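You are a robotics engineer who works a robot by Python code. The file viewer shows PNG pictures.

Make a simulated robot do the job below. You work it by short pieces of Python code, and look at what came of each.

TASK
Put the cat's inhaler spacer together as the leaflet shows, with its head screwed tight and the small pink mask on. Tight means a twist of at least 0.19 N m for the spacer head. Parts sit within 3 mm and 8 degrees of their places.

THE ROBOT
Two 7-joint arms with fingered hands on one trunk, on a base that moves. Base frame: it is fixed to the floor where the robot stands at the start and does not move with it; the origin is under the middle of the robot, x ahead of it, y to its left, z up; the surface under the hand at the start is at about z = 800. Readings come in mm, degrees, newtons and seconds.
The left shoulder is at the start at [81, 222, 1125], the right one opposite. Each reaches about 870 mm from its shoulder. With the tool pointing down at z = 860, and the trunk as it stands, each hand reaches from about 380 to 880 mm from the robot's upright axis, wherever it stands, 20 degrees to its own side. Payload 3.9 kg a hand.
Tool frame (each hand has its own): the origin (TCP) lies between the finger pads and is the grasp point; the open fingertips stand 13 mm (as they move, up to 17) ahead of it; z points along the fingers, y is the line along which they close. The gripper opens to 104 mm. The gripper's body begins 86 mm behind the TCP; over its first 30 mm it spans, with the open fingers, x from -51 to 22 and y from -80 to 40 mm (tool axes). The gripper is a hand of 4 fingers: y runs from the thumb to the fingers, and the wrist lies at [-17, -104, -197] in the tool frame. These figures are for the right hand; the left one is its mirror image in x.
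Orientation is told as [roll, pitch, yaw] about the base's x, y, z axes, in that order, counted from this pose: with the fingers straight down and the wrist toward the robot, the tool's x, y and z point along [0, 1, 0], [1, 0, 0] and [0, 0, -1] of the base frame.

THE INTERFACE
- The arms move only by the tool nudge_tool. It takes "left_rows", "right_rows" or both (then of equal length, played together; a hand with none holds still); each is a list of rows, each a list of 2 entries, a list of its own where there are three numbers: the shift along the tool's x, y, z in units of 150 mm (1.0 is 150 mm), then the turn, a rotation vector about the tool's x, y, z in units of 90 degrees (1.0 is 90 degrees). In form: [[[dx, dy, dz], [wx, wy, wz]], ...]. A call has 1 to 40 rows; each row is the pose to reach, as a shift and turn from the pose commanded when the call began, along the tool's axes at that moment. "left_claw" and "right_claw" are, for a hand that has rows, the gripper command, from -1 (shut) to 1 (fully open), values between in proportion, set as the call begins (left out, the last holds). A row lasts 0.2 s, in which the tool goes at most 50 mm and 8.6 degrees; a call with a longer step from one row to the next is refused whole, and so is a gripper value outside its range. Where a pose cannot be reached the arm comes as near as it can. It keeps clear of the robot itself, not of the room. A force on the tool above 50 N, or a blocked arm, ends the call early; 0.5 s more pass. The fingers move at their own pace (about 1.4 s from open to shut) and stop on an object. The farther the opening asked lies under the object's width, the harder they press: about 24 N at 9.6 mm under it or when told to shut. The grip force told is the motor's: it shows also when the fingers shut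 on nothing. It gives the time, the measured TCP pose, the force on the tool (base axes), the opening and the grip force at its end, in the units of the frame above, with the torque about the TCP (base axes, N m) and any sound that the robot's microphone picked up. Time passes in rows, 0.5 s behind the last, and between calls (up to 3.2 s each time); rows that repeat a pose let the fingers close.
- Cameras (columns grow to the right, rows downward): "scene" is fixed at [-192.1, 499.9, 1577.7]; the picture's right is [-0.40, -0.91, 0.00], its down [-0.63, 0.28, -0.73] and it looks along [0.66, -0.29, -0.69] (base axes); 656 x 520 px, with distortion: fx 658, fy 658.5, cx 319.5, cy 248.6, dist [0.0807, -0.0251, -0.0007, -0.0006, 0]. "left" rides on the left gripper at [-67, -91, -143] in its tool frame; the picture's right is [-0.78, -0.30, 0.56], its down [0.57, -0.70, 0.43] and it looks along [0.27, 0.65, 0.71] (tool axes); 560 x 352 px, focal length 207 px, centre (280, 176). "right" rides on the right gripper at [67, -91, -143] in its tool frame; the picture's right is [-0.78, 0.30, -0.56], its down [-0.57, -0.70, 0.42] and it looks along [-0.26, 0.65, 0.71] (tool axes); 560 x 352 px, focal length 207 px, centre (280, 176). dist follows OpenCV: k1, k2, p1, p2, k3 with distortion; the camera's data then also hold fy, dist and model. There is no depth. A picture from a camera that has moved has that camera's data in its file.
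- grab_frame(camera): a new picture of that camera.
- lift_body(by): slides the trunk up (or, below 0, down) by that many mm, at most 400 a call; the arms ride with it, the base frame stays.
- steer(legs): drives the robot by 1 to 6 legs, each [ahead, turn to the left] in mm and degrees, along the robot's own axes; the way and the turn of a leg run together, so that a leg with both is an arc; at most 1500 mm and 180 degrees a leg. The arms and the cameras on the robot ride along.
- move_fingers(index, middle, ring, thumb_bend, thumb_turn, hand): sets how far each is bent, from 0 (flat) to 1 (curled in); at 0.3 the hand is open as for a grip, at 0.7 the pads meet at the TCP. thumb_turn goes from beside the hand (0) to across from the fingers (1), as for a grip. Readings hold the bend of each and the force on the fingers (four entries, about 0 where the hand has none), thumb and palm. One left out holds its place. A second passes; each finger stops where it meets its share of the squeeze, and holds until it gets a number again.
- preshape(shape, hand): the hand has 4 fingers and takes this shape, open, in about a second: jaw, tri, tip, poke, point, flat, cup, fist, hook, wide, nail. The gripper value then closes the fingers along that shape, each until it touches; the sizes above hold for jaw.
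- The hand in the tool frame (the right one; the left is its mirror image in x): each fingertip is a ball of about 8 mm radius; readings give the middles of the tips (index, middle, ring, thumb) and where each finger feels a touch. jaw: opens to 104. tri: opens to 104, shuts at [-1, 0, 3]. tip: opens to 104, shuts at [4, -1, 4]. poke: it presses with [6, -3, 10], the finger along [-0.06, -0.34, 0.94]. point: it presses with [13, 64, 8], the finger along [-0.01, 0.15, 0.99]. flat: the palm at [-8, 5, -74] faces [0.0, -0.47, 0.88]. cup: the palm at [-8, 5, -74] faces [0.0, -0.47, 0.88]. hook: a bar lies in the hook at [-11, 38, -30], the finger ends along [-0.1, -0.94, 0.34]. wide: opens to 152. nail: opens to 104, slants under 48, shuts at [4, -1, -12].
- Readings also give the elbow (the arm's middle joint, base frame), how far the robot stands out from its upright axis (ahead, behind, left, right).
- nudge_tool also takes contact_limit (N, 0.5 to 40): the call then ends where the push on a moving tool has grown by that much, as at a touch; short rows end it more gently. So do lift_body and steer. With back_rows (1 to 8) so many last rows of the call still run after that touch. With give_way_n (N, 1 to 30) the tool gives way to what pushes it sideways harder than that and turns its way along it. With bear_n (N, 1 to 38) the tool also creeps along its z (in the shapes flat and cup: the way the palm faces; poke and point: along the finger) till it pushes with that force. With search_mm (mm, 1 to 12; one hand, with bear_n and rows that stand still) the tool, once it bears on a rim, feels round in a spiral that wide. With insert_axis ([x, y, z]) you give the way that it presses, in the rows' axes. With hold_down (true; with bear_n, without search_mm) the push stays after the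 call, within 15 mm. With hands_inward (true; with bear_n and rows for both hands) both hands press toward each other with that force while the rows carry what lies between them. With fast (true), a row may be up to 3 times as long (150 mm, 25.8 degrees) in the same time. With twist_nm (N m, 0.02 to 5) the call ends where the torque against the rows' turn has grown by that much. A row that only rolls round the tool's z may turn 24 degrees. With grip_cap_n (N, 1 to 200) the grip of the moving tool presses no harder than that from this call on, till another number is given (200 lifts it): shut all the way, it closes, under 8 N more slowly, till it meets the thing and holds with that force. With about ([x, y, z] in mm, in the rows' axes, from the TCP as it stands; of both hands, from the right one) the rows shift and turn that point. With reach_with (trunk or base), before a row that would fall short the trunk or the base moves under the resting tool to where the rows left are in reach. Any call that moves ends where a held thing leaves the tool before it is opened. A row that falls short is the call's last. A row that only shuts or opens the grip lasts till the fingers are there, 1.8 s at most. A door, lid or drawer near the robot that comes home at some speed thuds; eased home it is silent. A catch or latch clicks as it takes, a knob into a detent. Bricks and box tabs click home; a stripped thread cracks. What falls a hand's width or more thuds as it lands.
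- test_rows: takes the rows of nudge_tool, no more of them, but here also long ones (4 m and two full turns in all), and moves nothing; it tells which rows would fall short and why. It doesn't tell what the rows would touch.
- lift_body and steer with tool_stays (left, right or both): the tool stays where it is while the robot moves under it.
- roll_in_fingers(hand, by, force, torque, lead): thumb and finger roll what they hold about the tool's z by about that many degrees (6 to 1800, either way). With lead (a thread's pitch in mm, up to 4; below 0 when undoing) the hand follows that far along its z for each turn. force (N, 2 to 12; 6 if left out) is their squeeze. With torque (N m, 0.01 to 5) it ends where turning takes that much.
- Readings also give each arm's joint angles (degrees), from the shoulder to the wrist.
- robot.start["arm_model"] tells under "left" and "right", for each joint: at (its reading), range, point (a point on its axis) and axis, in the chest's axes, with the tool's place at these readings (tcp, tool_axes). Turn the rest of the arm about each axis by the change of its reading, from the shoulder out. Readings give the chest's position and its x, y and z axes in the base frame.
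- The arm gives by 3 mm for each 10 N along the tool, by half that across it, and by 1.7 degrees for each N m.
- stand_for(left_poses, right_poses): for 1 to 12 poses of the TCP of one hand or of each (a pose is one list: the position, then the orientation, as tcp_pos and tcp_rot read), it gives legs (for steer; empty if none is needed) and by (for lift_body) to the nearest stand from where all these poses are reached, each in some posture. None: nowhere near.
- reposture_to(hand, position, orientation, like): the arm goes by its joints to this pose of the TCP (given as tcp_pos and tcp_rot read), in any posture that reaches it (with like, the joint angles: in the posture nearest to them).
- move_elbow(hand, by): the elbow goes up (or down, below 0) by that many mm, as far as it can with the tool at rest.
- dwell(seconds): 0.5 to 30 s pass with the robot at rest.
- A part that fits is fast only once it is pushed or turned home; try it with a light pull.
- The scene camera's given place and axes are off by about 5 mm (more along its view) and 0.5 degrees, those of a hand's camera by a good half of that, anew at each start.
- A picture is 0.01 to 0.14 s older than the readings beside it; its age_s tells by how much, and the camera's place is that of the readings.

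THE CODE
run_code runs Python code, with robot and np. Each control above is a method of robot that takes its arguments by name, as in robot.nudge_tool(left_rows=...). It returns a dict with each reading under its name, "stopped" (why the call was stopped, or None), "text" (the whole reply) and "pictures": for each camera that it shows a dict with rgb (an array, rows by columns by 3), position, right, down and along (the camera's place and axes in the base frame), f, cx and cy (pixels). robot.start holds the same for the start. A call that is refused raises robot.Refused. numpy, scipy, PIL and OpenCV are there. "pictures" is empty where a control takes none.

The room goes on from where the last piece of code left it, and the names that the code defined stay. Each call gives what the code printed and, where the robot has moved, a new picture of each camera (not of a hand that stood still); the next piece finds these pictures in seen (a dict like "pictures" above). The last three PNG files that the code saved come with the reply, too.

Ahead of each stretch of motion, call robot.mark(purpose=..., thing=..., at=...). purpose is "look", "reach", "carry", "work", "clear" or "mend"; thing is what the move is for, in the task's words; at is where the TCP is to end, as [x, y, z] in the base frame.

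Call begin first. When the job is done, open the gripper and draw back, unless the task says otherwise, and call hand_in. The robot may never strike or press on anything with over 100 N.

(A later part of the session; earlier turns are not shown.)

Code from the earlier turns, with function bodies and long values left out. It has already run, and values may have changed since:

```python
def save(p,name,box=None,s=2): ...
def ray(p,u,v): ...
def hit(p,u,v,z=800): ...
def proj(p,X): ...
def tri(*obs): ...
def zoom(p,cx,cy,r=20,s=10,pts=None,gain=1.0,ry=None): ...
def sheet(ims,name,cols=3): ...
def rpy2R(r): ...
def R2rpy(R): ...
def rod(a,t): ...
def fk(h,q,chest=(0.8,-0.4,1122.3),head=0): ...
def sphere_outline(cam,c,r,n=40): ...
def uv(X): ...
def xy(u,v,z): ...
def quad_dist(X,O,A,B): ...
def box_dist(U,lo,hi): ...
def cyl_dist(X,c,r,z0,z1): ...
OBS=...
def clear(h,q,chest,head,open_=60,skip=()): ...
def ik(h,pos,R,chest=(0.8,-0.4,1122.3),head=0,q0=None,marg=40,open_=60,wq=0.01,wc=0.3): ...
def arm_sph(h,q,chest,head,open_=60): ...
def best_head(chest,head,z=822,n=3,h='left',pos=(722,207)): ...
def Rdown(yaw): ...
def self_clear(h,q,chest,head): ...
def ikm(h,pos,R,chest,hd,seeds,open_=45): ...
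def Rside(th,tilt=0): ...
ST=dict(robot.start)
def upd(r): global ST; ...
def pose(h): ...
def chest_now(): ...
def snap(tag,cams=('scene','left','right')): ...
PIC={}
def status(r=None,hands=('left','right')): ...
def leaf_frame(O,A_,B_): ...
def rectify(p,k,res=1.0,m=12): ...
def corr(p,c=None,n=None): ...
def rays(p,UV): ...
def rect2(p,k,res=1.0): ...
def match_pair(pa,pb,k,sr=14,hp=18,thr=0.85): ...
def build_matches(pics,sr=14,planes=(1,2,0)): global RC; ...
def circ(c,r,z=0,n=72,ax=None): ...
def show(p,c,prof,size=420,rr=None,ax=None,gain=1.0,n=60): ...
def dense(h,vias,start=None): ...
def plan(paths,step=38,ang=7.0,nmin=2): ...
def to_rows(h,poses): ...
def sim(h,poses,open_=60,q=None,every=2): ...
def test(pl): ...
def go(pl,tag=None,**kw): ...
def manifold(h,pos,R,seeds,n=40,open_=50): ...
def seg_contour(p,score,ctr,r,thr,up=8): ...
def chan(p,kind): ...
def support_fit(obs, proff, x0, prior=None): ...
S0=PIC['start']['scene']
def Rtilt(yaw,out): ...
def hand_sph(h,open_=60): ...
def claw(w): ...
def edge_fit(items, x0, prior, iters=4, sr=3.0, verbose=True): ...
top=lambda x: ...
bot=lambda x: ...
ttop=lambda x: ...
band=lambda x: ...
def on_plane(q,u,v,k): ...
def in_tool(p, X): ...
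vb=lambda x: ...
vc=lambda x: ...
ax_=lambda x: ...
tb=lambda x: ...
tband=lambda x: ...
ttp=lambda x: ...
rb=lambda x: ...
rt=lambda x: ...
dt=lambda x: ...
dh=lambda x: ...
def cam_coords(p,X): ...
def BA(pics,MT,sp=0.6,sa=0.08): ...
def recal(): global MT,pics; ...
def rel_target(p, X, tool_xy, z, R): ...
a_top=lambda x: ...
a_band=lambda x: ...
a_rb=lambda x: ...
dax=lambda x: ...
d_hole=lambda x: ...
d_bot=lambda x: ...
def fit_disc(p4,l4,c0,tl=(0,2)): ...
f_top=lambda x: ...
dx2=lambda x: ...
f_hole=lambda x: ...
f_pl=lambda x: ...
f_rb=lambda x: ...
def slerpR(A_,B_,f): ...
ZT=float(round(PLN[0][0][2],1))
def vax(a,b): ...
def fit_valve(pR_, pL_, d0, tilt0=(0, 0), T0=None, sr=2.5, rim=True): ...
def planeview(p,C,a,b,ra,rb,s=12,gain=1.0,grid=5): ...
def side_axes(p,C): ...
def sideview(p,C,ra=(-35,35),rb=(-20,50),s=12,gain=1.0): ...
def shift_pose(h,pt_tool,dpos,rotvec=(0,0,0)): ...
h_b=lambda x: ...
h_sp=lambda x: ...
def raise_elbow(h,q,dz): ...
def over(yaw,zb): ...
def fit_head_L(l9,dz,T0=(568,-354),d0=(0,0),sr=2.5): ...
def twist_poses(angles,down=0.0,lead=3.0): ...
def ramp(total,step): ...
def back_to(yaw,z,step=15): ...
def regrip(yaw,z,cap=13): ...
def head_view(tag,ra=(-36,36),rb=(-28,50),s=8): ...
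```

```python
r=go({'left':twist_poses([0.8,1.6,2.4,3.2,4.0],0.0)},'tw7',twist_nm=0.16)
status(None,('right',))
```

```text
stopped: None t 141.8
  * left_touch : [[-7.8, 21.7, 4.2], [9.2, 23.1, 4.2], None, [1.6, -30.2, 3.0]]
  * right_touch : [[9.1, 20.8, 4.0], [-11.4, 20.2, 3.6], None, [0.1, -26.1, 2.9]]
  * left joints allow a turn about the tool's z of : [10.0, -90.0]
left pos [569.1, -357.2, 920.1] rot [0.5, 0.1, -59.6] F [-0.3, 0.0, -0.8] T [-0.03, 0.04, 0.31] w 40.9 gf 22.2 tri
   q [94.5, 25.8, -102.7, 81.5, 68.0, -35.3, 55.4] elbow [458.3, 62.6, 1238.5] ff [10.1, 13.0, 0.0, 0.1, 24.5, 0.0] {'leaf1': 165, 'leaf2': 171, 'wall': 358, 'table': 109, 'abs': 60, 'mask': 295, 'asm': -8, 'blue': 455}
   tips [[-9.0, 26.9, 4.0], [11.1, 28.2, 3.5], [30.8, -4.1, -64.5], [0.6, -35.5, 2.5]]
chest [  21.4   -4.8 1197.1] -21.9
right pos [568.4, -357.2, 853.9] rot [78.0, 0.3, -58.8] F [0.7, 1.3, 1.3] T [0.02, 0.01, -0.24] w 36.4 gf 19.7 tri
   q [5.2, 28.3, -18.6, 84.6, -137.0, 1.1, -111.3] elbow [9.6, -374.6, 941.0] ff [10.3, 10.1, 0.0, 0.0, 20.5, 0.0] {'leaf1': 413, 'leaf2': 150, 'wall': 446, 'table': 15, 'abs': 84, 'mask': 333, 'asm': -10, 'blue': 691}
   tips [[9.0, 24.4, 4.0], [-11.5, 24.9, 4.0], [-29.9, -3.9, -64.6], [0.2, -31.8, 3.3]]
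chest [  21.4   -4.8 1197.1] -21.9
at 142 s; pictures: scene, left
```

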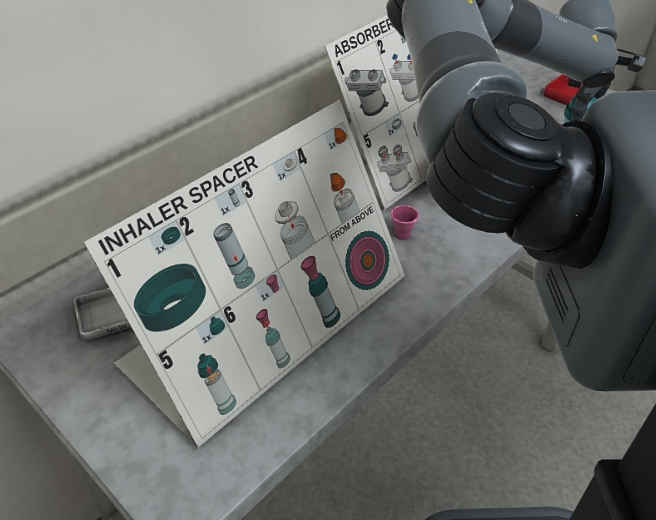

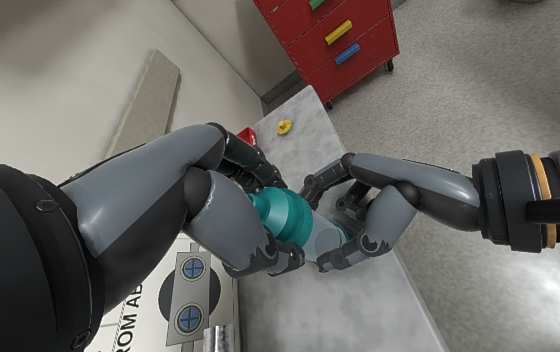

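```python
MV=[PIC['pre_disc']['right'],PIC['pre_head']['left'],PIC['steer']['left'],S0]
m_t=lambda x:([x[0],x[1],ZT+x[2]],x[3],None);m_b=lambda x:([x[0],x[1],ZT],x[4],None)
x,ims=edge_fit([(MV[0],m_t,(-150,20),'pink',-1),(MV[0],m_b,(70,170),'pink',-1),(MV[2],m_t,(0,360),'pink',-1),(S0,m_t,(-180,0),'pink',-1),(S0,m_b,(40,140),'pink',-1)],[523,28,50,23,13],[5,5,4,3,3],sr=3)
MASK=x;mask=np.array([x[0],x[1],ZT])
sheet([sideview(MV[1],mask,(-32,32),(-12,62),9,1.3),sideview(MV[0],mask,(-32,32),(-20,75),7,1.5),ims[0]],'a.png',3)
for k in ('mask','asm','blue'): OBS.pop(k,None)
pL,RL=pose('left')
for yaw in (0,18):
    Rm=Rdown(yaw)
    pl=plan({'left':[(pL+[0,0,75],Rdown(-56)),([555,-220,1045],Rdown(-30)),([520,-50,1020],Rdown(yaw-5)),(mask+[-8,-6,140],Rm),(mask+[0,0,80],Rm),(mask+[0,0,15],Rm)]})
    print(yaw);sim('left',pl['left'],36);test(pl)
```

```text
[524.1, 26.93, 46.38, 23.59, 13.75] rms px [0.17, 0.27, 0.17, 0.12, 0.21]
0
0 [ 569.1 -357.2  928.3] [  95.   26. -102.   82.   69.  -36.   55.] 0.0 elb [ 459.   65. 1243.] [167, 173, 357, 116, 61] 210
2 [ 569.1 -357.2  989.1] [100.  30. -99.  85.  74. -41.  55.] 0.0 elb [ 457.   73. 1276.] [194, 203, 356, 177, 81] 207
4 [ 564.3 -304.8 1030.3] [105.  40. -99. 100.  70. -49.  71.] 0.0 elb [ 459.  121. 1310.] [215, 205, 336, 218, 66] 211
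6 [ 556.8 -234.4 1044.4] [ 107.   52. -100.  115.   65.  -57.   86.] 0.0 elb [ 455.  177. 1329.] [214, 191, 319, 232, 50] 221
8 [ 544.4 -165.5 1042.2] [ 108.   62. -102.  127.   62.  -66.   99.] 0.0 elb [ 445.  224. 1336.] [215, 175, 311, 230, 48] 211
10 [ 527.6  -96.  1031.9] [ 107.   72. -105.  139.   59.  -72.  108.] 0.0 elb [ 428.  275. 1334.] [182, 159, 308, 220, 37] 178
12 [ 518.6  -28.9 1008.5] [ 140.   66. -145.  142.   62.  -54.  121.] 16.1 elb [ 375.  249. 1427.] [115, 125, 314, 194, 29] 165
14 [516.2  16.3 953.2] [ 124.   73. -145.  142.   46.  -58.  124.] 25.9 elb [ 402.  285. 1371.] [67, 76, 294, 132, 46] 166
16 [524.   26.9 882.6] [ 108.   75. -145.  141.   23.  -61.  134.] 0.0 elb [ 422.  298. 1319.] [30, 51, 298, 71, 59] 148
18 [524.1  26.9 821.8] [  97.   67. -143.  133.   16.  -60.  142.] 0.0 elb [ 448.  272. 1281.] [22, 24, 290, 10, 49] 154
19 [524.1  26.9 813.6] [  96.   66. -143.  132.   15.  -60.  143.] 0.0 elb [ 451.  268. 1276.] [22, 22, 289, 2, 49] 154
every row is in reach
left fingertips at the last pose, as now bent (base frame): [[554.0, 19.0, 810.0], [555.0, 39.0, 810.0], [523.0, 58.0, 878.0], [491.0, 28.0, 811.0]]
18
0 [ 569.1 -357.2  928.6] [  95.   26. -102.   82.   69.  -36.   55.] 0.0 elb [ 459.   65. 1243.] [168, 174, 357, 117, 61] 210
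2 [ 569.1 -357.2  991.9] [101.  30. -99.  86.  75. -41.  55.] 0.0 elb [ 456.   73. 1277.] [195, 204, 356, 180, 83] 207
4 [ 563.7 -298.8 1031.4] [105.  42. -99. 101.  69. -49.  72.] 0.0 elb [ 459.  127. 1312.] [215, 204, 334, 219, 64] 212
6 [ 556.1 -228.  1044.7] [ 107.   53. -100.  116.   65.  -58.   86.] 0.0 elb [ 454.  182. 1330.] [214, 190, 318, 233, 50] 222
8 [ 547.3 -178.2 1043.7] [ 108.   59. -102.  124.   64.  -67.  100.] 0.0 elb [ 448.  209. 1337.] [217, 177, 314, 232, 49] 213
10 [ 535.4 -129.6 1038.3] [ 109.   63. -103.  132.   65.  -76.  114.] 0.0 elb [ 441.  231. 1341.] [212, 166, 312, 226, 43] 195
12 [ 522.5  -71.2 1026. ] [ 108.   69. -105.  139.   66.  -84.  126.] 0.0 elb [ 432.  260. 1339.] [145, 152, 309, 214, 32] 171
14 [517.3  -7.9 988.7] [ 139.   58. -145.  142.   70.  -60.  140.] 11.1 elb [ 379.  211. 1436.] [78, 113, 315, 175, 58] 160
16 [517.7  23.6 922.3] [ 122.   64. -145.  142.   50.  -66.  147.] 9.2 elb [ 421.  242. 1372.] [37, 70, 304, 107, 60] 150
18 [524.1  26.9 847.8] [ 107.   60. -145.  136.   36.  -66.  155.] 0.0 elb [ 451.  229. 1317.] [27, 33, 302, 36, 46] 149
20 [524.1  26.9 813.6] [ 101.   56. -144.  131.   33.  -66.  159.] 0.0 elb [ 462.  215. 1292.] [25, 18, 298, 2, 26] 151
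every row is in reach
left fingertips at the last pose, as now bent (base frame): [[556.0, 27.0, 810.0], [551.0, 47.0, 810.0], [514.0, 55.0, 878.0], [493.0, 17.0, 811.0]]
at 142 s; pictures: scene, a.png
```

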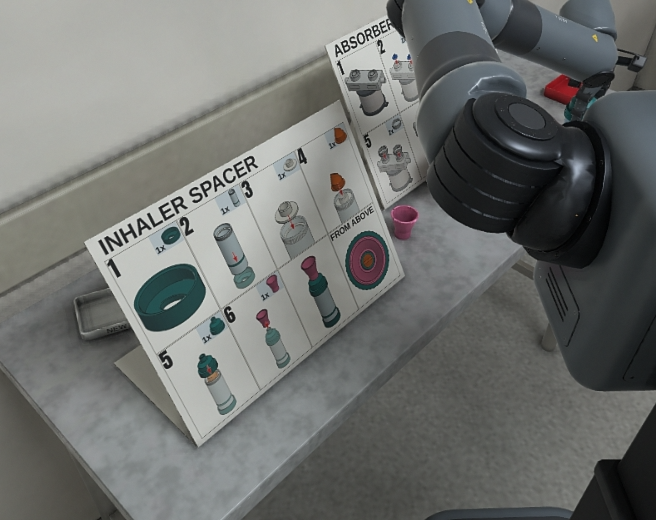

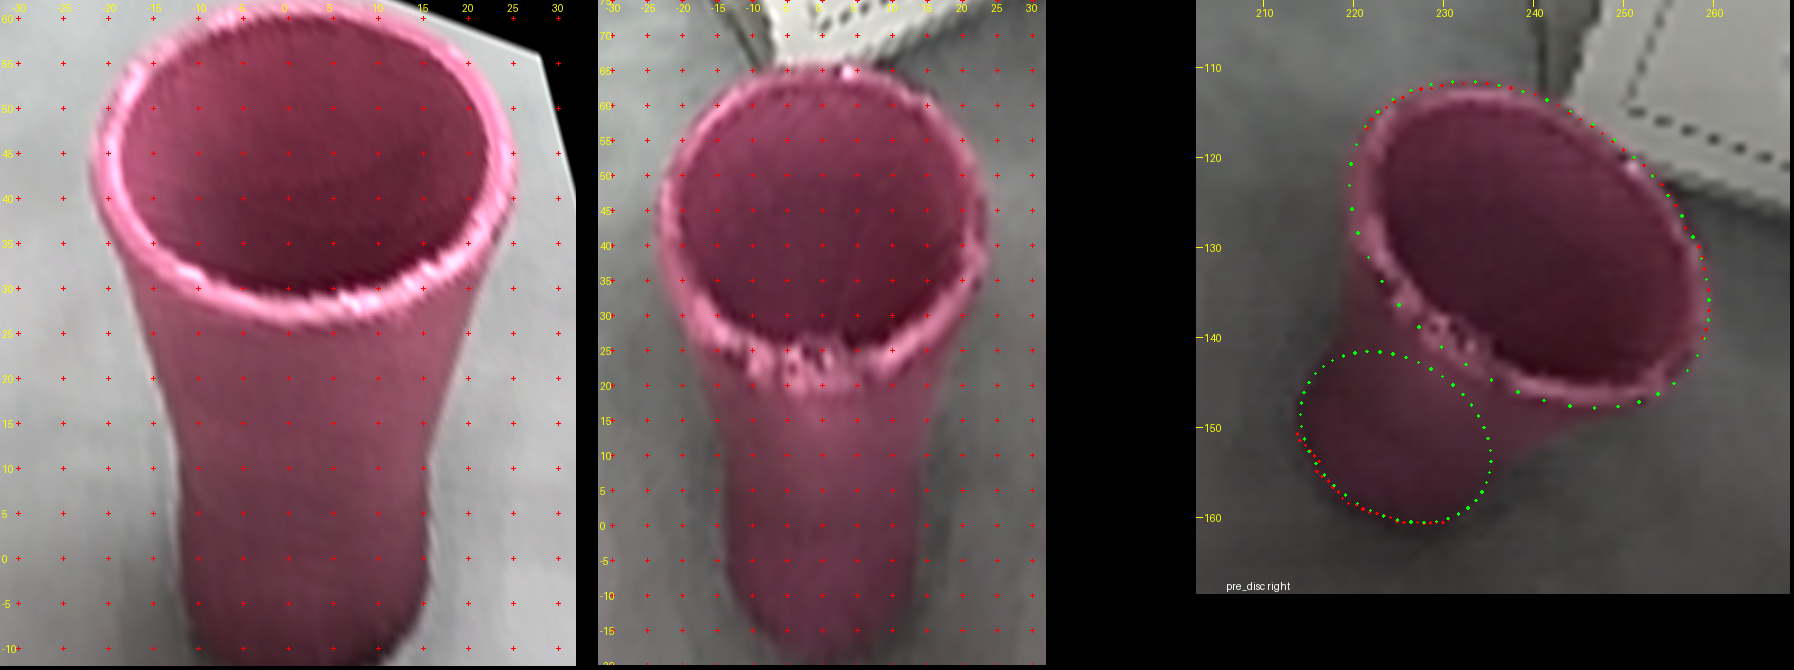

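```python
import inspect
snap('pre6')
print(PIC['pre6'].keys())
print(mask, MASK)
from PIL import Image
Image.fromarray(PIC['pre6']['scene']['rgb']).resize((1312,1040),Image.LANCZOS).save('s6.png')
Image.fromarray(PIC['pre6']['right']['rgb']).resize((1120,704),Image.LANCZOS).save('r6.png')
Image.fromarray(PIC['pre6']['left']['rgb']).resize((1120,704),Image.LANCZOS).save('l6.png')
```

```text
dict_keys(['scene', 'left', 'right'])
[524.1  26.9 798.6] [524.1  26.9  46.4  23.6  13.7]
at 142 s; pictures: s6.png, r6.png, l6.png
```

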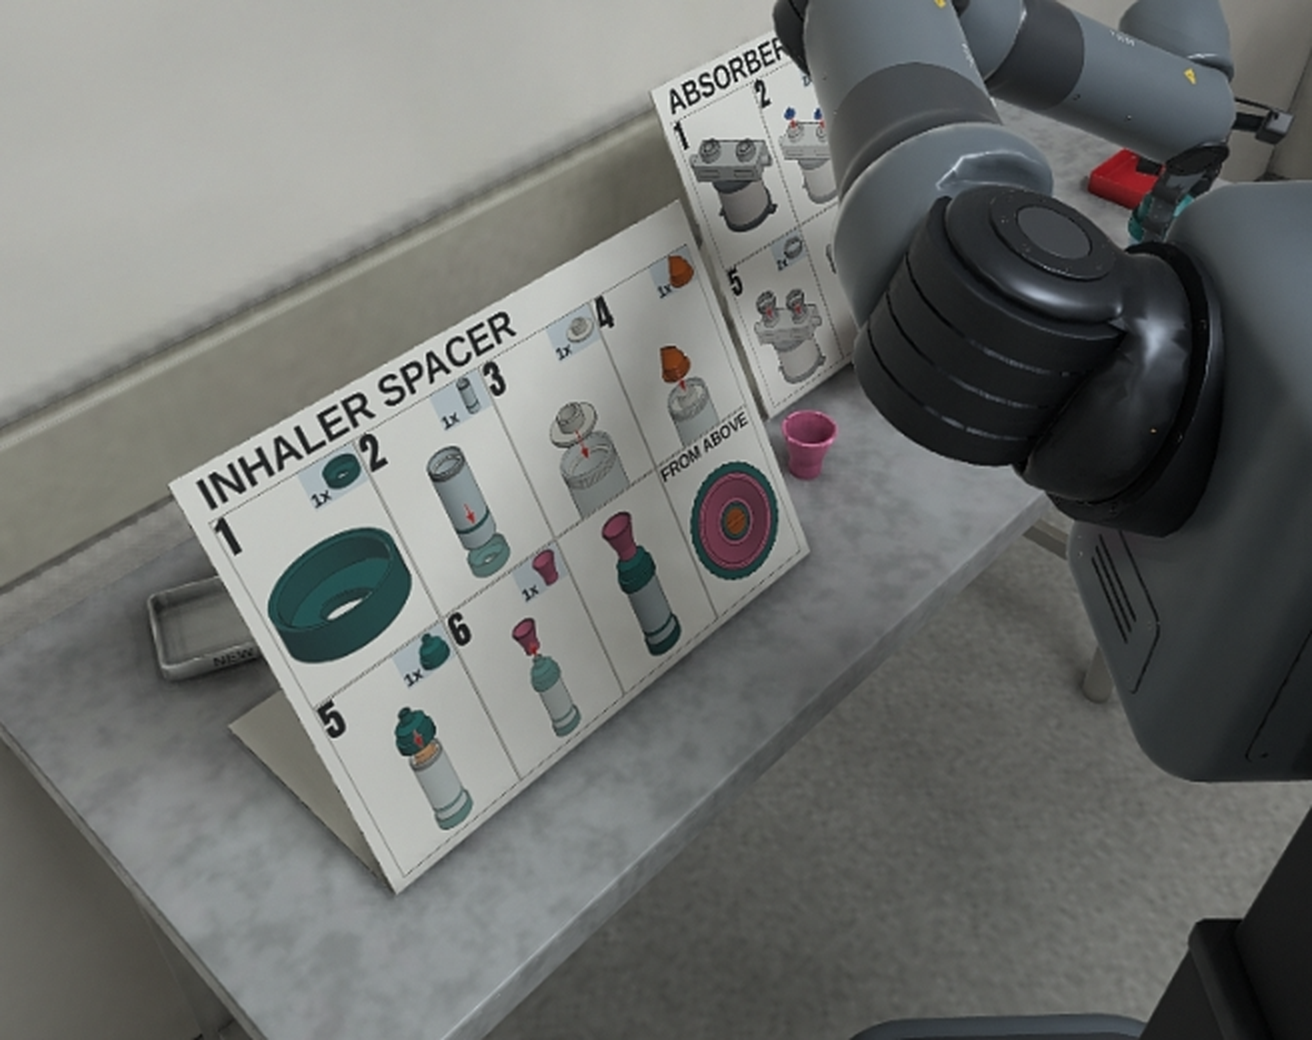

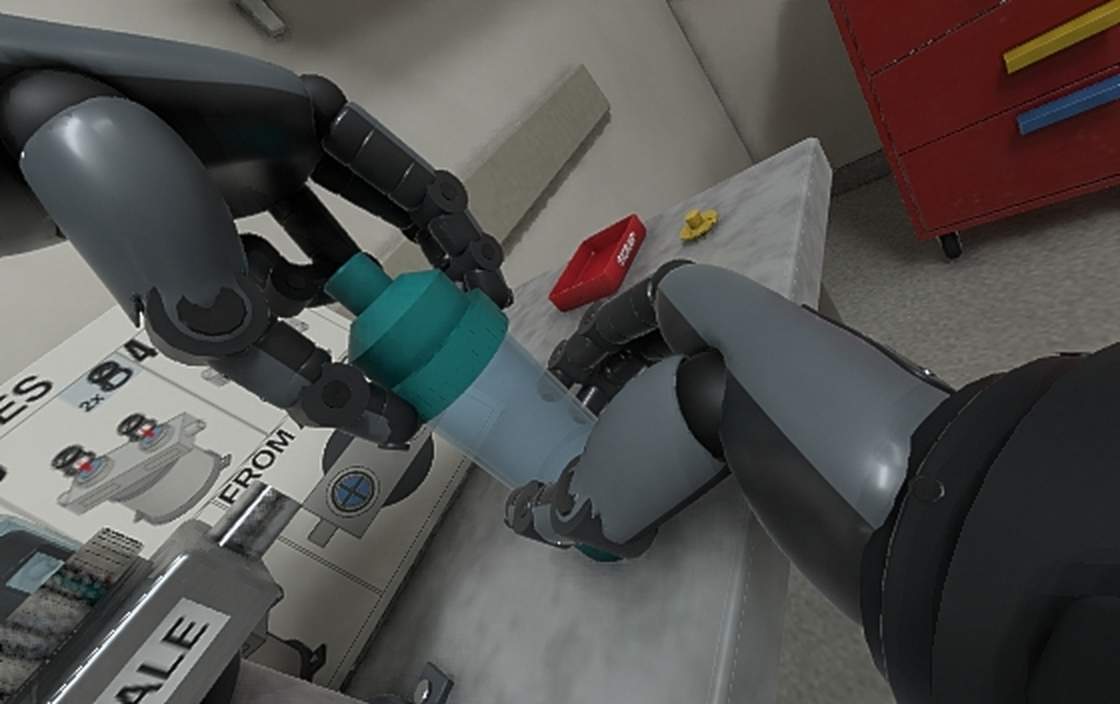

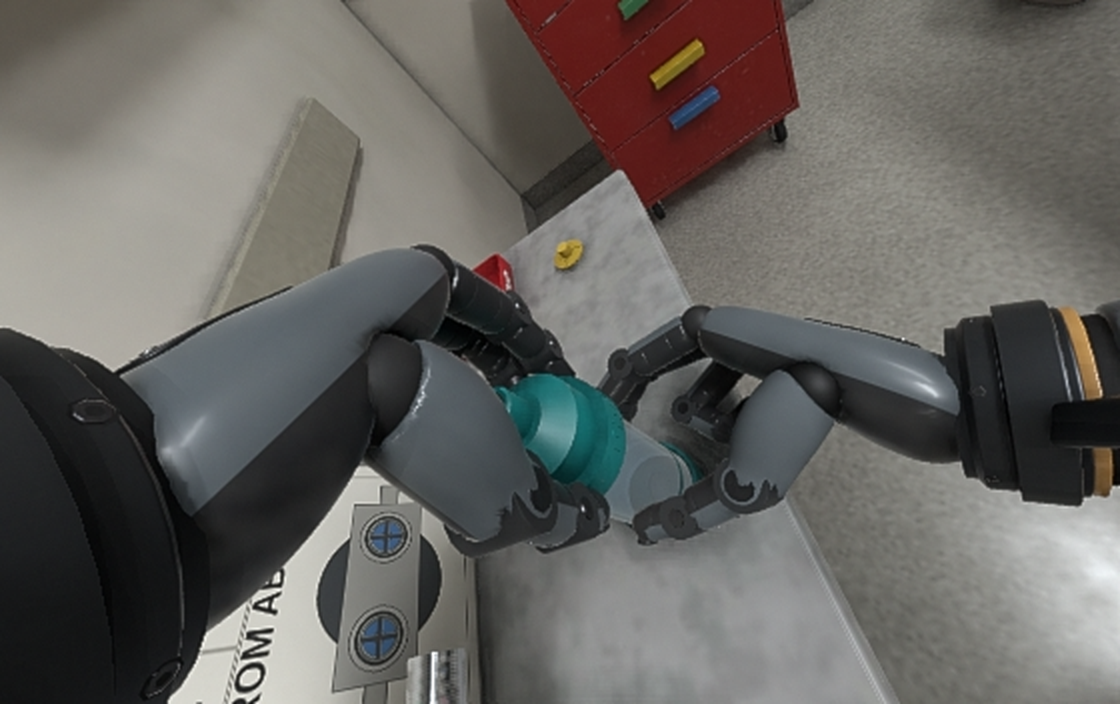

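```python
p=PIC['pre6']['scene']
sheet([zoom(p,320,290,45,8),zoom(p,275,338,40,9),zoom(p,367,260,38,9),zoom(p,404,222,24,15)],'lf.png',2)
pL,RL=pose('left')
for yaw in (0,6):
    Rm=Rdown(yaw)
    path=[(pL+[0,0,75],Rdown(-56)),([555,-220,1045],Rdown(-30)),([520,-50,1020],Rdown(yaw-5)),(mask+[-8,-6,140],Rm),(mask+[0,0,80],Rm)]
    pl=plan({'left':path});print(len(pl['left']));test(pl);q=sim('left',pl['left'],open_=40)
```

```text
18
every row is in reach
left fingertips at the last pose, as now bent (base frame): [[554.0, 19.0, 875.0], [555.0, 39.0, 875.0], [524.0, 58.0, 943.0], [491.0, 28.0, 876.0]]
0 [ 569.1 -357.2  928.4] [  95.   26. -102.   82.   69.  -36.   55.] 0.0 elb [ 459.   65. 1243.] [168, 173, 357, 116, 60] 210
2 [ 569.1 -357.2  990. ] [100.  30. -99.  85.  74. -41.  55.] 0.0 elb [ 457.   73. 1276.] [194, 202, 356, 178, 79] 207
4 [ 564.1 -303.1 1030.8] [105.  41. -99. 100.  70. -50.  72.] 0.0 elb [ 459.  122. 1311.] [216, 203, 336, 219, 65] 211
6 [ 556.5 -231.8 1044.6] [ 107.   52. -100.  115.   65.  -58.   86.] 0.0 elb [ 454.  179. 1330.] [214, 189, 319, 233, 50] 221
8 [ 543.5 -162.  1041.9] [ 108.   62. -102.  128.   62.  -66.   99.] 0.0 elb [ 444.  227. 1336.] [214, 171, 311, 230, 48] 209
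10 [ 526.7  -91.6 1031. ] [ 107.   73. -105.  139.   59.  -72.  108.] 0.0 elb [ 427.  278. 1333.] [177, 155, 308, 219, 36] 176
12 [ 518.3  -24.6 1005.2] [ 139.   66. -145.  142.   62.  -54.  121.] 17.6 elb [ 377.  251. 1423.] [111, 118, 312, 190, 31] 167
14 [516.1  18.6 947.2] [ 123.   74. -145.  142.   44.  -58.  125.] 25.2 elb [ 404.  288. 1365.] [63, 69, 293, 126, 49] 165
16 [522.6  26.8 886.8] [ 108.   75. -145.  141.   24.  -61.  134.] 0.0 elb [ 420.  301. 1321.] [31, 51, 300, 75, 59] 147
17 [524.1  26.9 878.6] [ 107.   74. -145.  140.   23.  -61.  135.] 0.0 elb [ 424.  297. 1316.] [29, 46, 298, 67, 60] 149
18
every row is in reach
left fingertips at the last pose, as now bent (base frame): [[555.0, 21.0, 875.0], [554.0, 41.0, 875.0], [520.0, 57.0, 943.0], [491.0, 24.0, 876.0]]
0 [ 569.1 -357.2  928.5] [  95.   26. -102.   82.   69.  -36.   55.] 0.0 elb [ 459.   65. 1243.] [168, 173, 357, 117, 60] 210
2 [ 569.1 -357.2  991. ] [100.  30. -99.  85.  75. -41.  55.] 0.0 elb [ 457.   73. 1277.] [195, 203, 356, 179, 80] 207
4 [ 563.9 -301.1 1031.4] [105.  41. -99. 101.  70. -50.  72.] 0.0 elb [ 459.  124. 1312.] [216, 203, 335, 219, 65] 212
6 [ 556.2 -229.5 1044.7] [ 107.   53. -100.  116.   65.  -58.   86.] 0.0 elb [ 454.  181. 1330.] [214, 188, 318, 233, 50] 221
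8 [ 544.4 -165.6 1042.2] [ 108.   61. -102.  127.   63.  -67.  100.] 0.0 elb [ 445.  222. 1337.] [216, 172, 311, 230, 48] 211
10 [ 527.3  -94.5 1031.6] [ 108.   71. -105.  138.   61.  -75.  112.] 0.0 elb [ 430.  268. 1336.] [177, 155, 308, 220, 37] 178
12 [ 518.4  -26.2 1006.4] [ 141.   62. -145.  142.   66.  -56.  127.] 13.8 elb [ 373.  232. 1435.] [107, 121, 318, 192, 35] 161
14 [516.1  18.3 948.1] [ 125.   70. -145.  142.   49.  -61.  131.] 22.9 elb [ 407.  268. 1377.] [60, 72, 297, 128, 53] 162
16 [522.6  26.8 886.9] [ 110.   72. -145.  141.   29.  -64.  140.] 0.0 elb [ 427.  284. 1327.] [32, 52, 301, 75, 64] 145
17 [524.1  26.9 878.6] [ 108.   71. -145.  140.   28.  -64.  141.] 0.0 elb [ 430.  280. 1323.] [30, 47, 300, 67, 61] 147
at 142 s; pictures: scene, lf.png
```

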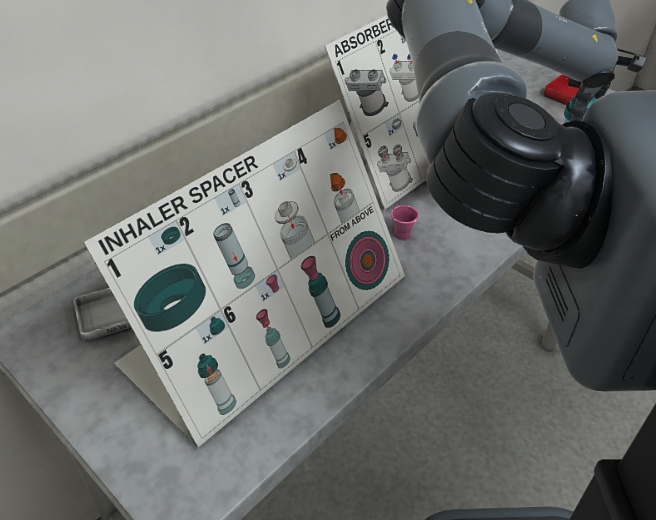

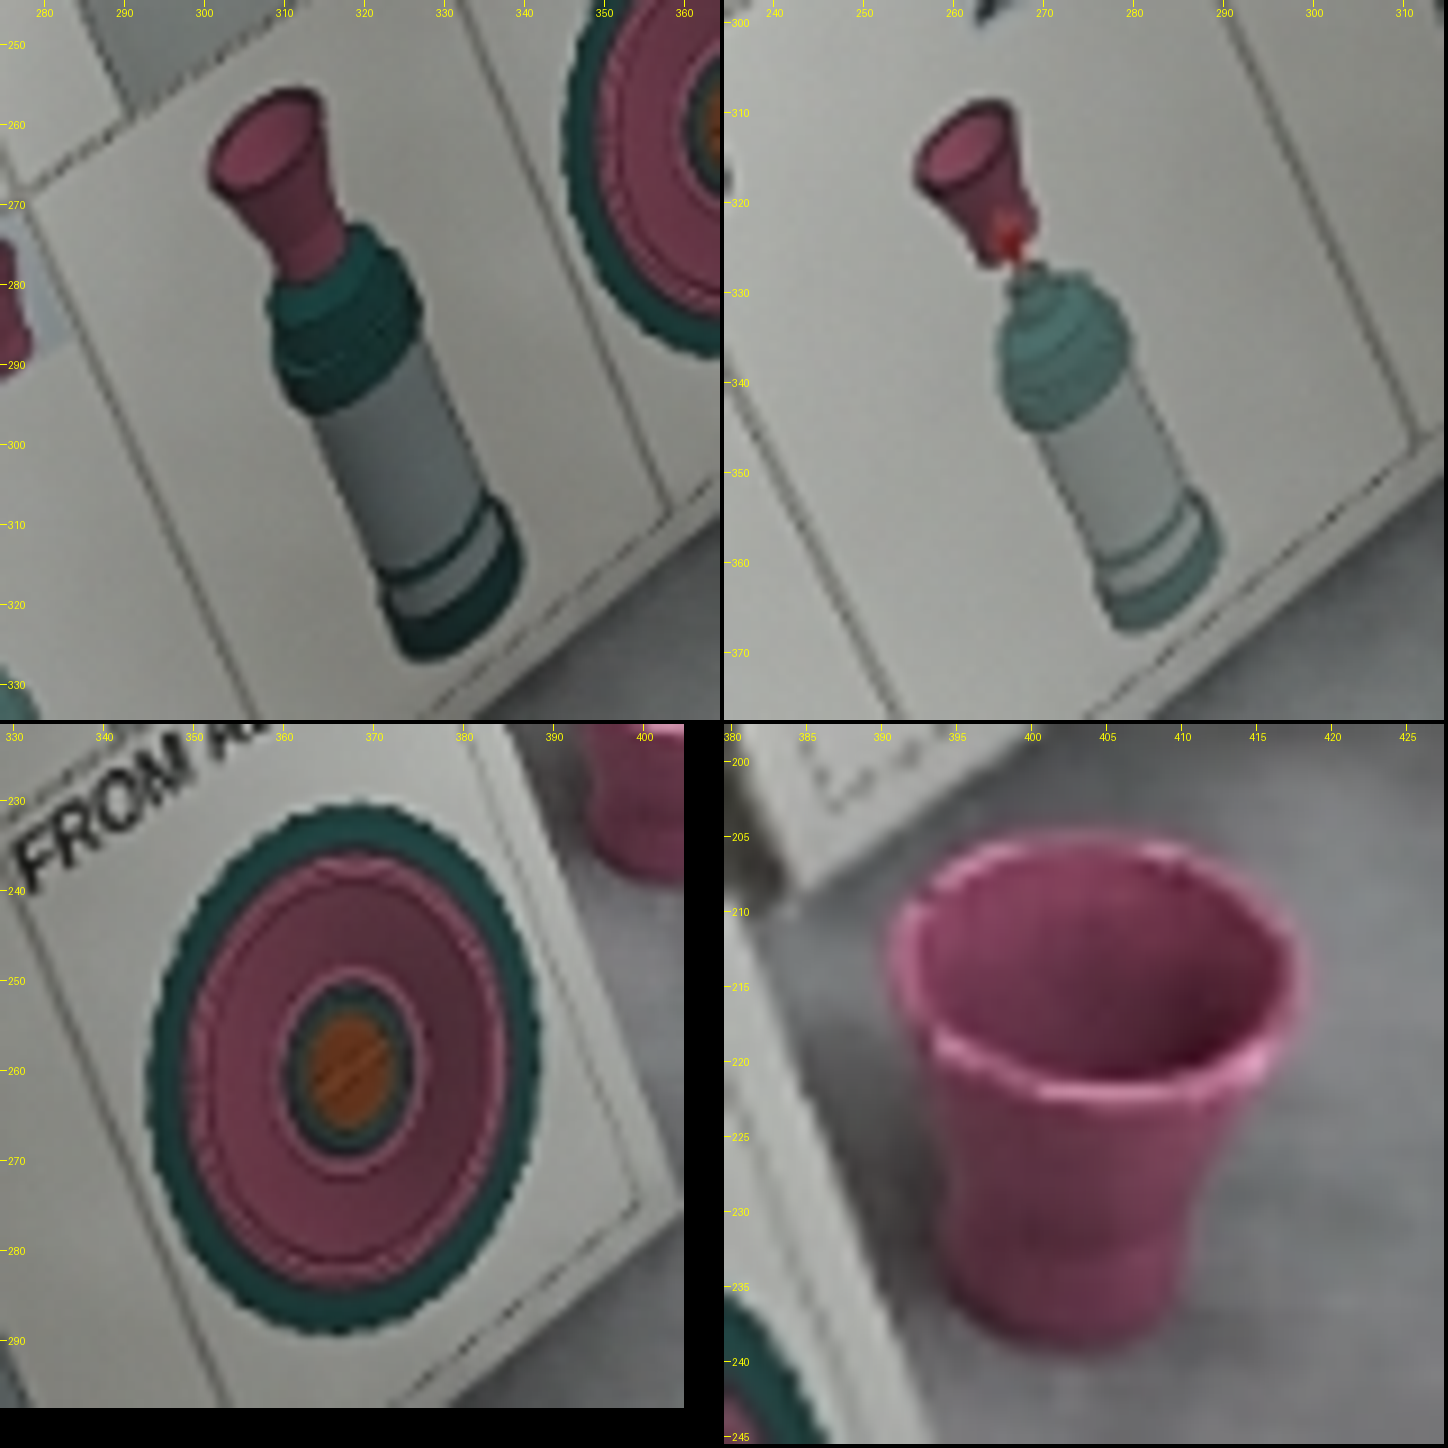

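```python
status()
def Rp(yaw,pitch,roll=0): return rpy2R([roll,pitch,yaw])
print(Rp(0,8)[:,2], Rp(0,0,8)[:,2])
for name,path in {
 'A':[(pL+[0,0,72],Rdown(-56)),([572,-220,1040],Rdown(-32)),([560,-60,1020],Rp(-8,5)),([545,15,950],Rp(2,8)),(mask+[0,0,80],Rp(4,0))],
 'B':[(pL+[0,0,72],Rdown(-56)),([572,-220,1040],Rdown(-32)),([565,-60,1025],Rp(-8,3)),([555,15,960],Rp(2,4)),(mask+[2,0,80],Rp(4,0))],
 }.items():
    print(name);pl=plan({'left':path});print(len(pl['left']));test(pl);q=sim('left',pl['left'],open_=40,every=1)
```

```text
left pos [569.1, -357.2, 920.1] rot [0.5, 0.1, -59.6] F [-0.3, 0.0, -0.8] T [-0.03, 0.04, 0.31] w 40.9 gf 22.2 tri
   q [94.5, 25.8, -102.7, 81.5, 68.0, -35.3, 55.4] elbow [458.3, 62.6, 1238.5] ff [10.1, 13.0, 0.0, 0.1, 24.5, 0.0] {'leaf1': 165, 'leaf2': 171, 'wall': 358, 'table': 109, 'abs': 60}
   tips [[-9.0, 26.9, 4.0], [11.1, 28.2, 3.5], [30.8, -4.1, -64.5], [0.6, -35.5, 2.5]]
right pos [568.4, -357.2, 853.9] rot [78.0, 0.3, -58.8] F [0.7, 1.3, 1.3] T [0.02, 0.01, -0.24] w 36.4 gf 19.7 tri
   q [5.2, 28.3, -18.6, 84.6, -137.0, 1.1, -111.3] elbow [9.6, -374.6, 941.0] ff [10.3, 10.1, 0.0, 0.0, 20.5, 0.0] {'leaf1': 413, 'leaf2': 150, 'wall': 446, 'table': 15, 'abs': 84}
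   tips [[9.0, 24.4, 4.0], [-11.5, 24.9, 4.0], [-29.9, -3.9, -64.6], [0.2, -31.8, 3.3]]
chest [  21.4   -4.8 1197.1] -21.9
[-0.1  0.  -1. ] [ 0.   0.1 -1. ]
A
18
every row is in reach
left fingertips at the last pose, as now bent (base frame): [[555.0, 20.0, 875.0], [555.0, 41.0, 875.0], [521.0, 57.0, 943.0], [491.0, 26.0, 876.0]]
0 [ 569.1 -357.2  928.3] [  95.   26. -102.   82.   69.  -36.   55.] 0.0 elb [ 459.   65. 1243.] [167, 173, 357, 116, 60] 210
1 [ 569.1 -357.2  952.8] [  97.   28. -101.   84.   71.  -38.   55.] 0.0 elb [ 458.   69. 1257.] [178, 185, 356, 141, 62] 209
2 [ 569.1 -357.2  988.7] [100.  30. -99.  85.  74. -41.  55.] 0.0 elb [ 457.   73. 1275.] [194, 202, 356, 177, 79] 207
3 [ 569.8 -335.3 1014.2] [103.  35. -99.  92.  72. -45.  63.] 0.0 elb [ 458.   94. 1295.] [206, 204, 347, 202, 75] 208
4 [ 570.7 -301.8 1026.9] [104.  41. -99. 100.  69. -49.  71.] 0.0 elb [ 460.  124. 1308.] [211, 196, 334, 215, 59] 213
5 [ 571.4 -266.8 1035.1] [ 105.   47. -100.  106.   67.  -52.   77.] 0.0 elb [ 459.  153. 1318.] [208, 186, 324, 223, 51] 218
6 [ 572.  -231.2 1039.6] [ 106.   53. -101.  113.   65.  -55.   83.] 0.0 elb [ 456.  180. 1325.] [207, 174, 316, 228, 46] 223
7 [ 571.6 -195.5 1039.4] [ 106.   58. -102.  118.   64.  -59.   88.] 0.0 elb [ 452.  206. 1328.] [206, 161, 311, 227, 44] 227
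8 [ 569.7 -159.7 1036.9] [ 106.   63. -103.  124.   63.  -62.   93.] 0.0 elb [ 446.  231. 1330.] [205, 147, 308, 224, 42] 223
9 [ 566.9 -124.1 1032.7] [ 106.   68. -104.  128.   63.  -65.   96.] 0.0 elb [ 437.  256. 1330.] [202, 135, 306, 219, 42] 216
10 [ 563.3  -88.9 1026.7] [ 106.   73. -105.  132.   63.  -67.   98.] 0.0 elb [ 427.  281. 1329.] [173, 122, 299, 212, 35] 209
11 [ 559.3  -54.2 1018.1] [ 105.   78. -107.  135.   64.  -68.  100.] 0.0 elb [ 416.  305. 1326.] [138, 109, 289, 202, 33] 202
12 [555.1 -23.7 999.9] [ 103.   83. -109.  138.   63.  -68.  102.] 0.0 elb [ 406.  324. 1319.] [104, 92, 280, 183, 46] 199
13 [550.3   1.2 974.7] [ 100.   86. -111.  139.   59.  -67.  104.] 0.0 elb [ 399.  338. 1309.] [74, 75, 275, 157, 51] 194
14 [543.4  17.  943.4] [  96.   86. -114.  141.   50.  -67.  110.] 0.0 elb [ 399.  344. 1297.] [52, 60, 278, 126, 58] 181
15 [533.7  24.5 909.7] [  90.   84. -118.  142.   36.  -68.  119.] 0.0 elb [ 406.  342. 1279.] [38, 52, 288, 95, 64] 160
16 [526.5  26.8 886.4] [  86.   81. -120.  141.   27.  -70.  124.] 0.0 elb [ 414.  337. 1265.] [31, 48, 297, 74, 64] 146
17 [524.1  26.9 878.6] [  84.   80. -121.  141.   25.  -71.  126.] 0.0 elb [ 418.  334. 1259.] [30, 47, 296, 67, 61] 141
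B
18
every row is in reach
left fingertips at the last pose, as now bent (base frame): [[557.0, 20.0, 875.0], [557.0, 40.0, 875.0], [523.0, 57.0, 943.0], [493.0, 26.0, 876.0]]
0 [ 569.1 -357.2  928.4] [  95.   26. -102.   82.   69.  -36.   55.] 0.0 elb [ 459.   65. 1243.] [168, 173, 357, 116, 60] 210
1 [ 569.1 -357.2  953.2] [  97.   28. -101.   84.   71.  -38.   55.] 0.0 elb [ 458.   69. 1257.] [178, 185, 356, 141, 62] 209
2 [ 569.1 -357.2  989.6] [100.  30. -99.  85.  74. -41.  55.] 0.0 elb [ 457.   73. 1276.] [194, 202, 356, 178, 79] 207
3 [ 569.8 -334.1 1014.8] [103.  35. -99.  92.  72. -45.  64.] 0.0 elb [ 458.   95. 1295.] [206, 203, 346, 203, 74] 208
4 [ 570.7 -300.1 1027.4] [104.  41. -99. 100.  69. -49.  71.] 0.0 elb [ 460.  125. 1308.] [211, 196, 333, 216, 58] 213
5 [ 571.5 -264.6 1035.5] [ 105.   47. -100.  107.   67.  -52.   77.] 0.0 elb [ 459.  154. 1318.] [208, 185, 323, 224, 51] 218
6 [ 572.  -228.5 1039.8] [ 106.   53. -101.  113.   65.  -56.   83.] 0.0 elb [ 456.  182. 1325.] [207, 173, 316, 228, 46] 224
7 [ 571.7 -192.3 1039.5] [ 106.   58. -102.  119.   64.  -59.   89.] 0.0 elb [ 451.  208. 1329.] [206, 159, 311, 227, 44] 226
8 [ 570.6 -156.  1037.5] [ 106.   63. -103.  124.   63.  -62.   93.] 0.0 elb [ 445.  234. 1330.] [205, 146, 307, 225, 43] 223
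9 [ 568.8 -119.8 1034.2] [ 106.   69. -104.  129.   62.  -65.   96.] 0.0 elb [ 436.  260. 1330.] [201, 132, 306, 221, 43] 216
10 [ 566.7  -83.8 1029.3] [ 106.   74. -105.  133.   62.  -67.   99.] 0.0 elb [ 425.  286. 1329.] [169, 119, 294, 216, 39] 207
11 [ 564.1  -48.5 1021.4] [ 105.   80. -107.  136.   61.  -69.  101.] 0.0 elb [ 413.  310. 1325.] [133, 105, 284, 207, 42] 200
12 [ 561.5  -17.7 1002.4] [ 103.   84. -109.  139.   58.  -69.  104.] 0.0 elb [ 402.  330. 1316.] [99, 87, 275, 188, 56] 195
13 [557.8   7.  976.1] [  99.   87. -112.  141.   52.  -68.  107.] 0.0 elb [ 396.  343. 1306.] [69, 69, 270, 161, 61] 187
14 [550.6  19.5 943. ] [  95.   86. -115.  141.   43.  -68.  113.] 0.0 elb [ 399.  345. 1293.] [50, 55, 274, 129, 62] 175
15 [538.5  25.2 909.2] [  89.   84. -118.  141.   33.  -69.  120.] 0.0 elb [ 407.  342. 1277.] [37, 48, 285, 96, 67] 159
16 [529.2  26.8 886.2] [  86.   81. -120.  141.   27.  -70.  125.] 0.0 elb [ 415.  336. 1264.] [31, 45, 295, 74, 64] 147
17 [526.1  26.9 878.6] [  85.   80. -121.  141.   25.  -71.  126.] 0.0 elb [ 418.  334. 1260.] [30, 45, 296, 67, 61] 143
at 142 s; pictures: scene
```

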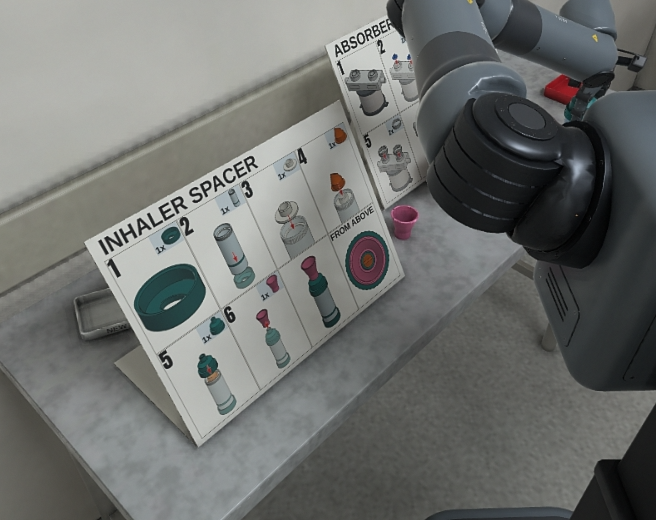

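```python
pL,RL=pose('left')
robot.mark(purpose='clear',thing='spacer head',at=pL.tolist())
r=upd(robot.nudge_tool(left_rows=[[[0,0,0],[0,0,0]]],left_claw=claw(64)));status(r)
if r['stopped'] is None and ST['left_gripper_width']>56:
    pL,RL=pose('left')
    HOV=mask+[0,0,72]
    path=[(pL+[0,0,74],Rdown(-56)),([572,-220,1042],Rdown(-32)),([563,-60,1026],Rp(-8,6)),([548,15,955],Rp(2,9)),(HOV,Rp(4,0))]
    pl=plan({'left':path});test(pl)
    robot.mark(purpose='reach',thing='small pink mask',at=HOV.tolist())
    r=go(pl,'m1');status(None,('right',))
    sheet([Image.fromarray(PIC['m1']['left']['rgb']).resize((1120,704),Image.LANCZOS)],'l.png',1)
    head_view('m1').save('hv.png')
```

```text
stopped: None t 143.3
  * left_mean force : [-0.25, 0.23, 0.16]
  * right_mean force : [0.08, 0.16, 1.73]
  * right_touch : [[9.0, 21.1, 3.5], [-11.3, 20.5, 4.9], None, [-0.9, -25.7, 3.1]]
  * left joints allow a turn about the tool's z of : [10.0, -90.0]
left pos [569.1, -357.3, 920.0] rot [0.6, 0.0, -59.9] F [-0.2, -0.6, -0.8] T [0.0, -0.01, 0.03] w 67.6 gf 0.1 tri
   q [94.5, 25.9, -102.7, 81.5, 68.4, -35.1, 54.7] elbow [458.3, 62.6, 1238.5] ff [0.0, 0.0, 0.1, 0.0, 0.0, 0.1] {'leaf1': 165, 'leaf2': 169, 'wall': 358, 'table': 109, 'abs': 56}
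   tips [[-10.4, 39.3, 5.6], [10.7, 39.8, 4.1], [30.2, -6.9, -54.2], [0.2, -42.3, 2.8]]
right pos [567.9, -357.1, 854.1] rot [78.0, 0.3, -58.4] F [-0.7, 0.0, 1.8] T [0.01, 0.01, -0.02] w 35.2 gf 20.1 tri
   q [5.6, 29.3, -19.3, 84.6, -136.5, 0.9, -110.8] elbow [5.8, -381.1, 943.2] ff [9.7, 10.2, 0.1, 0.0, 19.9, 0.0] {'leaf1': 415, 'leaf2': 151, 'wall': 446, 'table': 15, 'abs': 85}
   tips [[9.0, 26.2, 3.9], [-10.3, 25.5, 3.8], [-29.9, -3.9, -64.6], [-0.6, -30.5, 3.0]]
chest [  21.3   -4.9 1197.1] -21.9
every row is in reach
left fingertips at the last pose, as now bent (base frame): [[566.0, 20.0, 867.0], [564.0, 41.0, 868.0], [516.0, 57.0, 927.0], [483.0, 25.0, 869.0]]
stopped: None t 147.4
  * right_touch : [[9.0, 19.9, 4.6], [-10.8, 21.3, 4.6], None, [-0.3, -25.8, 2.9]]
  * left joints allow a turn about the tool's z of : [70.0, -60.0]
left pos [523.6, 27.1, 871.5] rot [0.4, 0.2, 3.7] F [-0.1, -0.2, -0.1] T [0.03, 0.02, -0.02] w 66.5 gf 0.0 tri
   q [85.7, 79.7, -122.2, 140.4, 24.9, -70.6, 126.8] elbow [420.6, 331.9, 1256.8] ff [0.0, 0.1, 0.0, 0.0, 0.0, 0.1] {'leaf1': 27, 'leaf2': 42, 'wall': 294, 'table': 61, 'abs': 59}
   tips [[-10.4, 38.9, 4.7], [10.7, 39.8, 4.1], [30.1, -7.1, -53.9], [-0.4, -41.0, 3.2]]
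chest [  22.    -3.5 1194.5] -21.9
right pos [568.0, -356.9, 854.0] rot [78.0, 0.2, -58.4] F [0.5, 0.5, 0.7] T [0.01, -0.03, -0.01] w 36.2 gf 19.9 tri
   q [5.5, 29.2, -19.0, 85.1, -136.5, 1.3, -111.0] elbow [6.7, -377.6, 941.4] ff [9.6, 10.6, 0.0, 0.0, 20.1, 0.1] {'leaf1': 413, 'leaf2': 149, 'wall': 444, 'table': 16, 'abs': 82}
   tips [[9.5, 25.0, 3.7], [-10.3, 25.5, 3.8], [-29.9, -3.9, -64.6], [0.2, -30.8, 2.9]]
chest [  22.    -3.5 1194.5] -21.9
at 147 s; pictures: scene, left, l.png, hv.png
```

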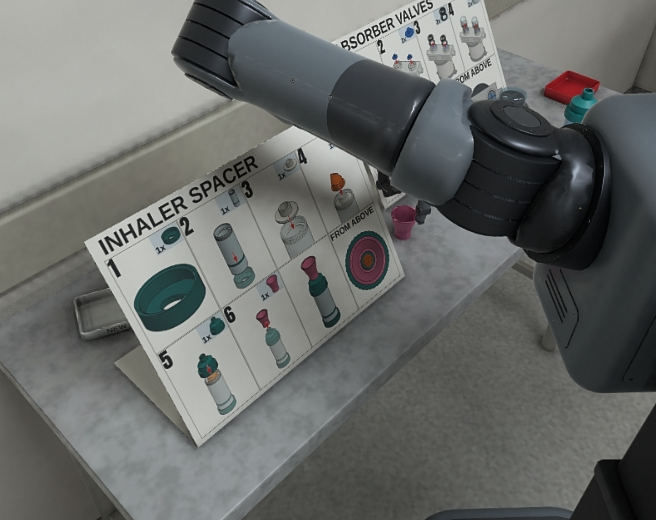

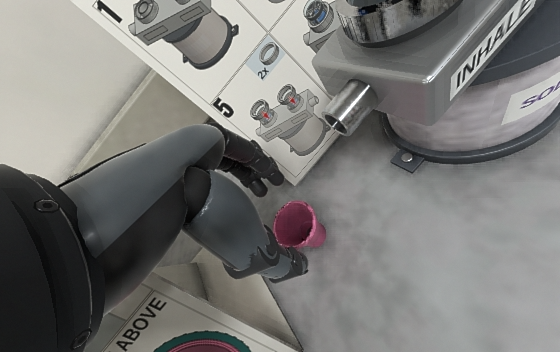

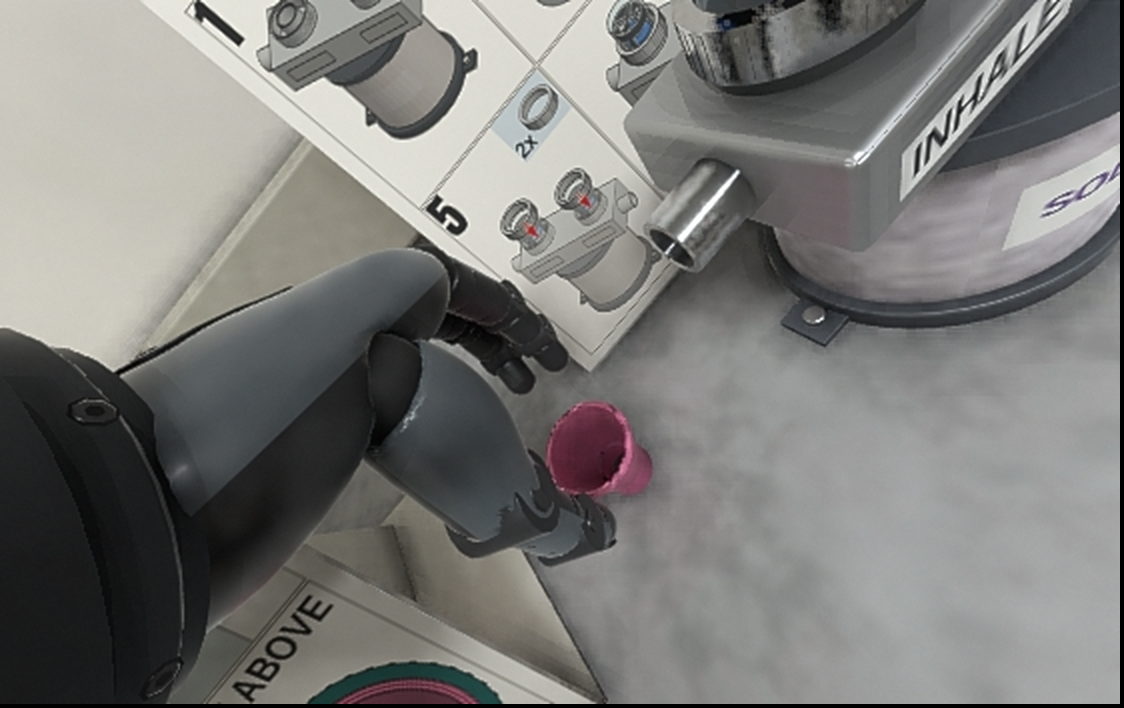

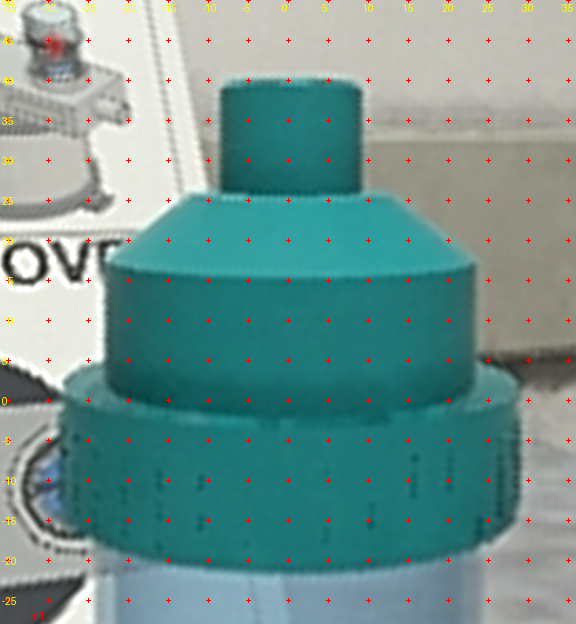

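```python
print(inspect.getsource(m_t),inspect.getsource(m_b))
p=PIC['m1']['left']
x,ims=edge_fit([(p,m_t,(100,330),'pink',-1),(p,m_b,(-30,70),'pink',-1)],MASK,[10,10,0.5,0.5,0.5])
print('tool top',in_tool(p,[x[0],x[1],ZT+x[2]]),'bot',in_tool(p,[x[0],x[1],ZT]))
sheet(ims+[show(p,np.array([x[0],x[1],ZT]),[(13.7,0),(13.7,14),(23.5,46.4)],size=620,gain=1.3)],'mk.png',2)
MK1=x
```

```text
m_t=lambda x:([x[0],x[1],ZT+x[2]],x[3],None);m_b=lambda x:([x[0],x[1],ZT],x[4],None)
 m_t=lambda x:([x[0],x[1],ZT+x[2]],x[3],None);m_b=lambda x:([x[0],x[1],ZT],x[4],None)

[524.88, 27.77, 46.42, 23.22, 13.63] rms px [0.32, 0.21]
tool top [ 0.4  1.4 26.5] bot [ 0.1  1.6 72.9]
at 147 s; pictures: mk.png
```

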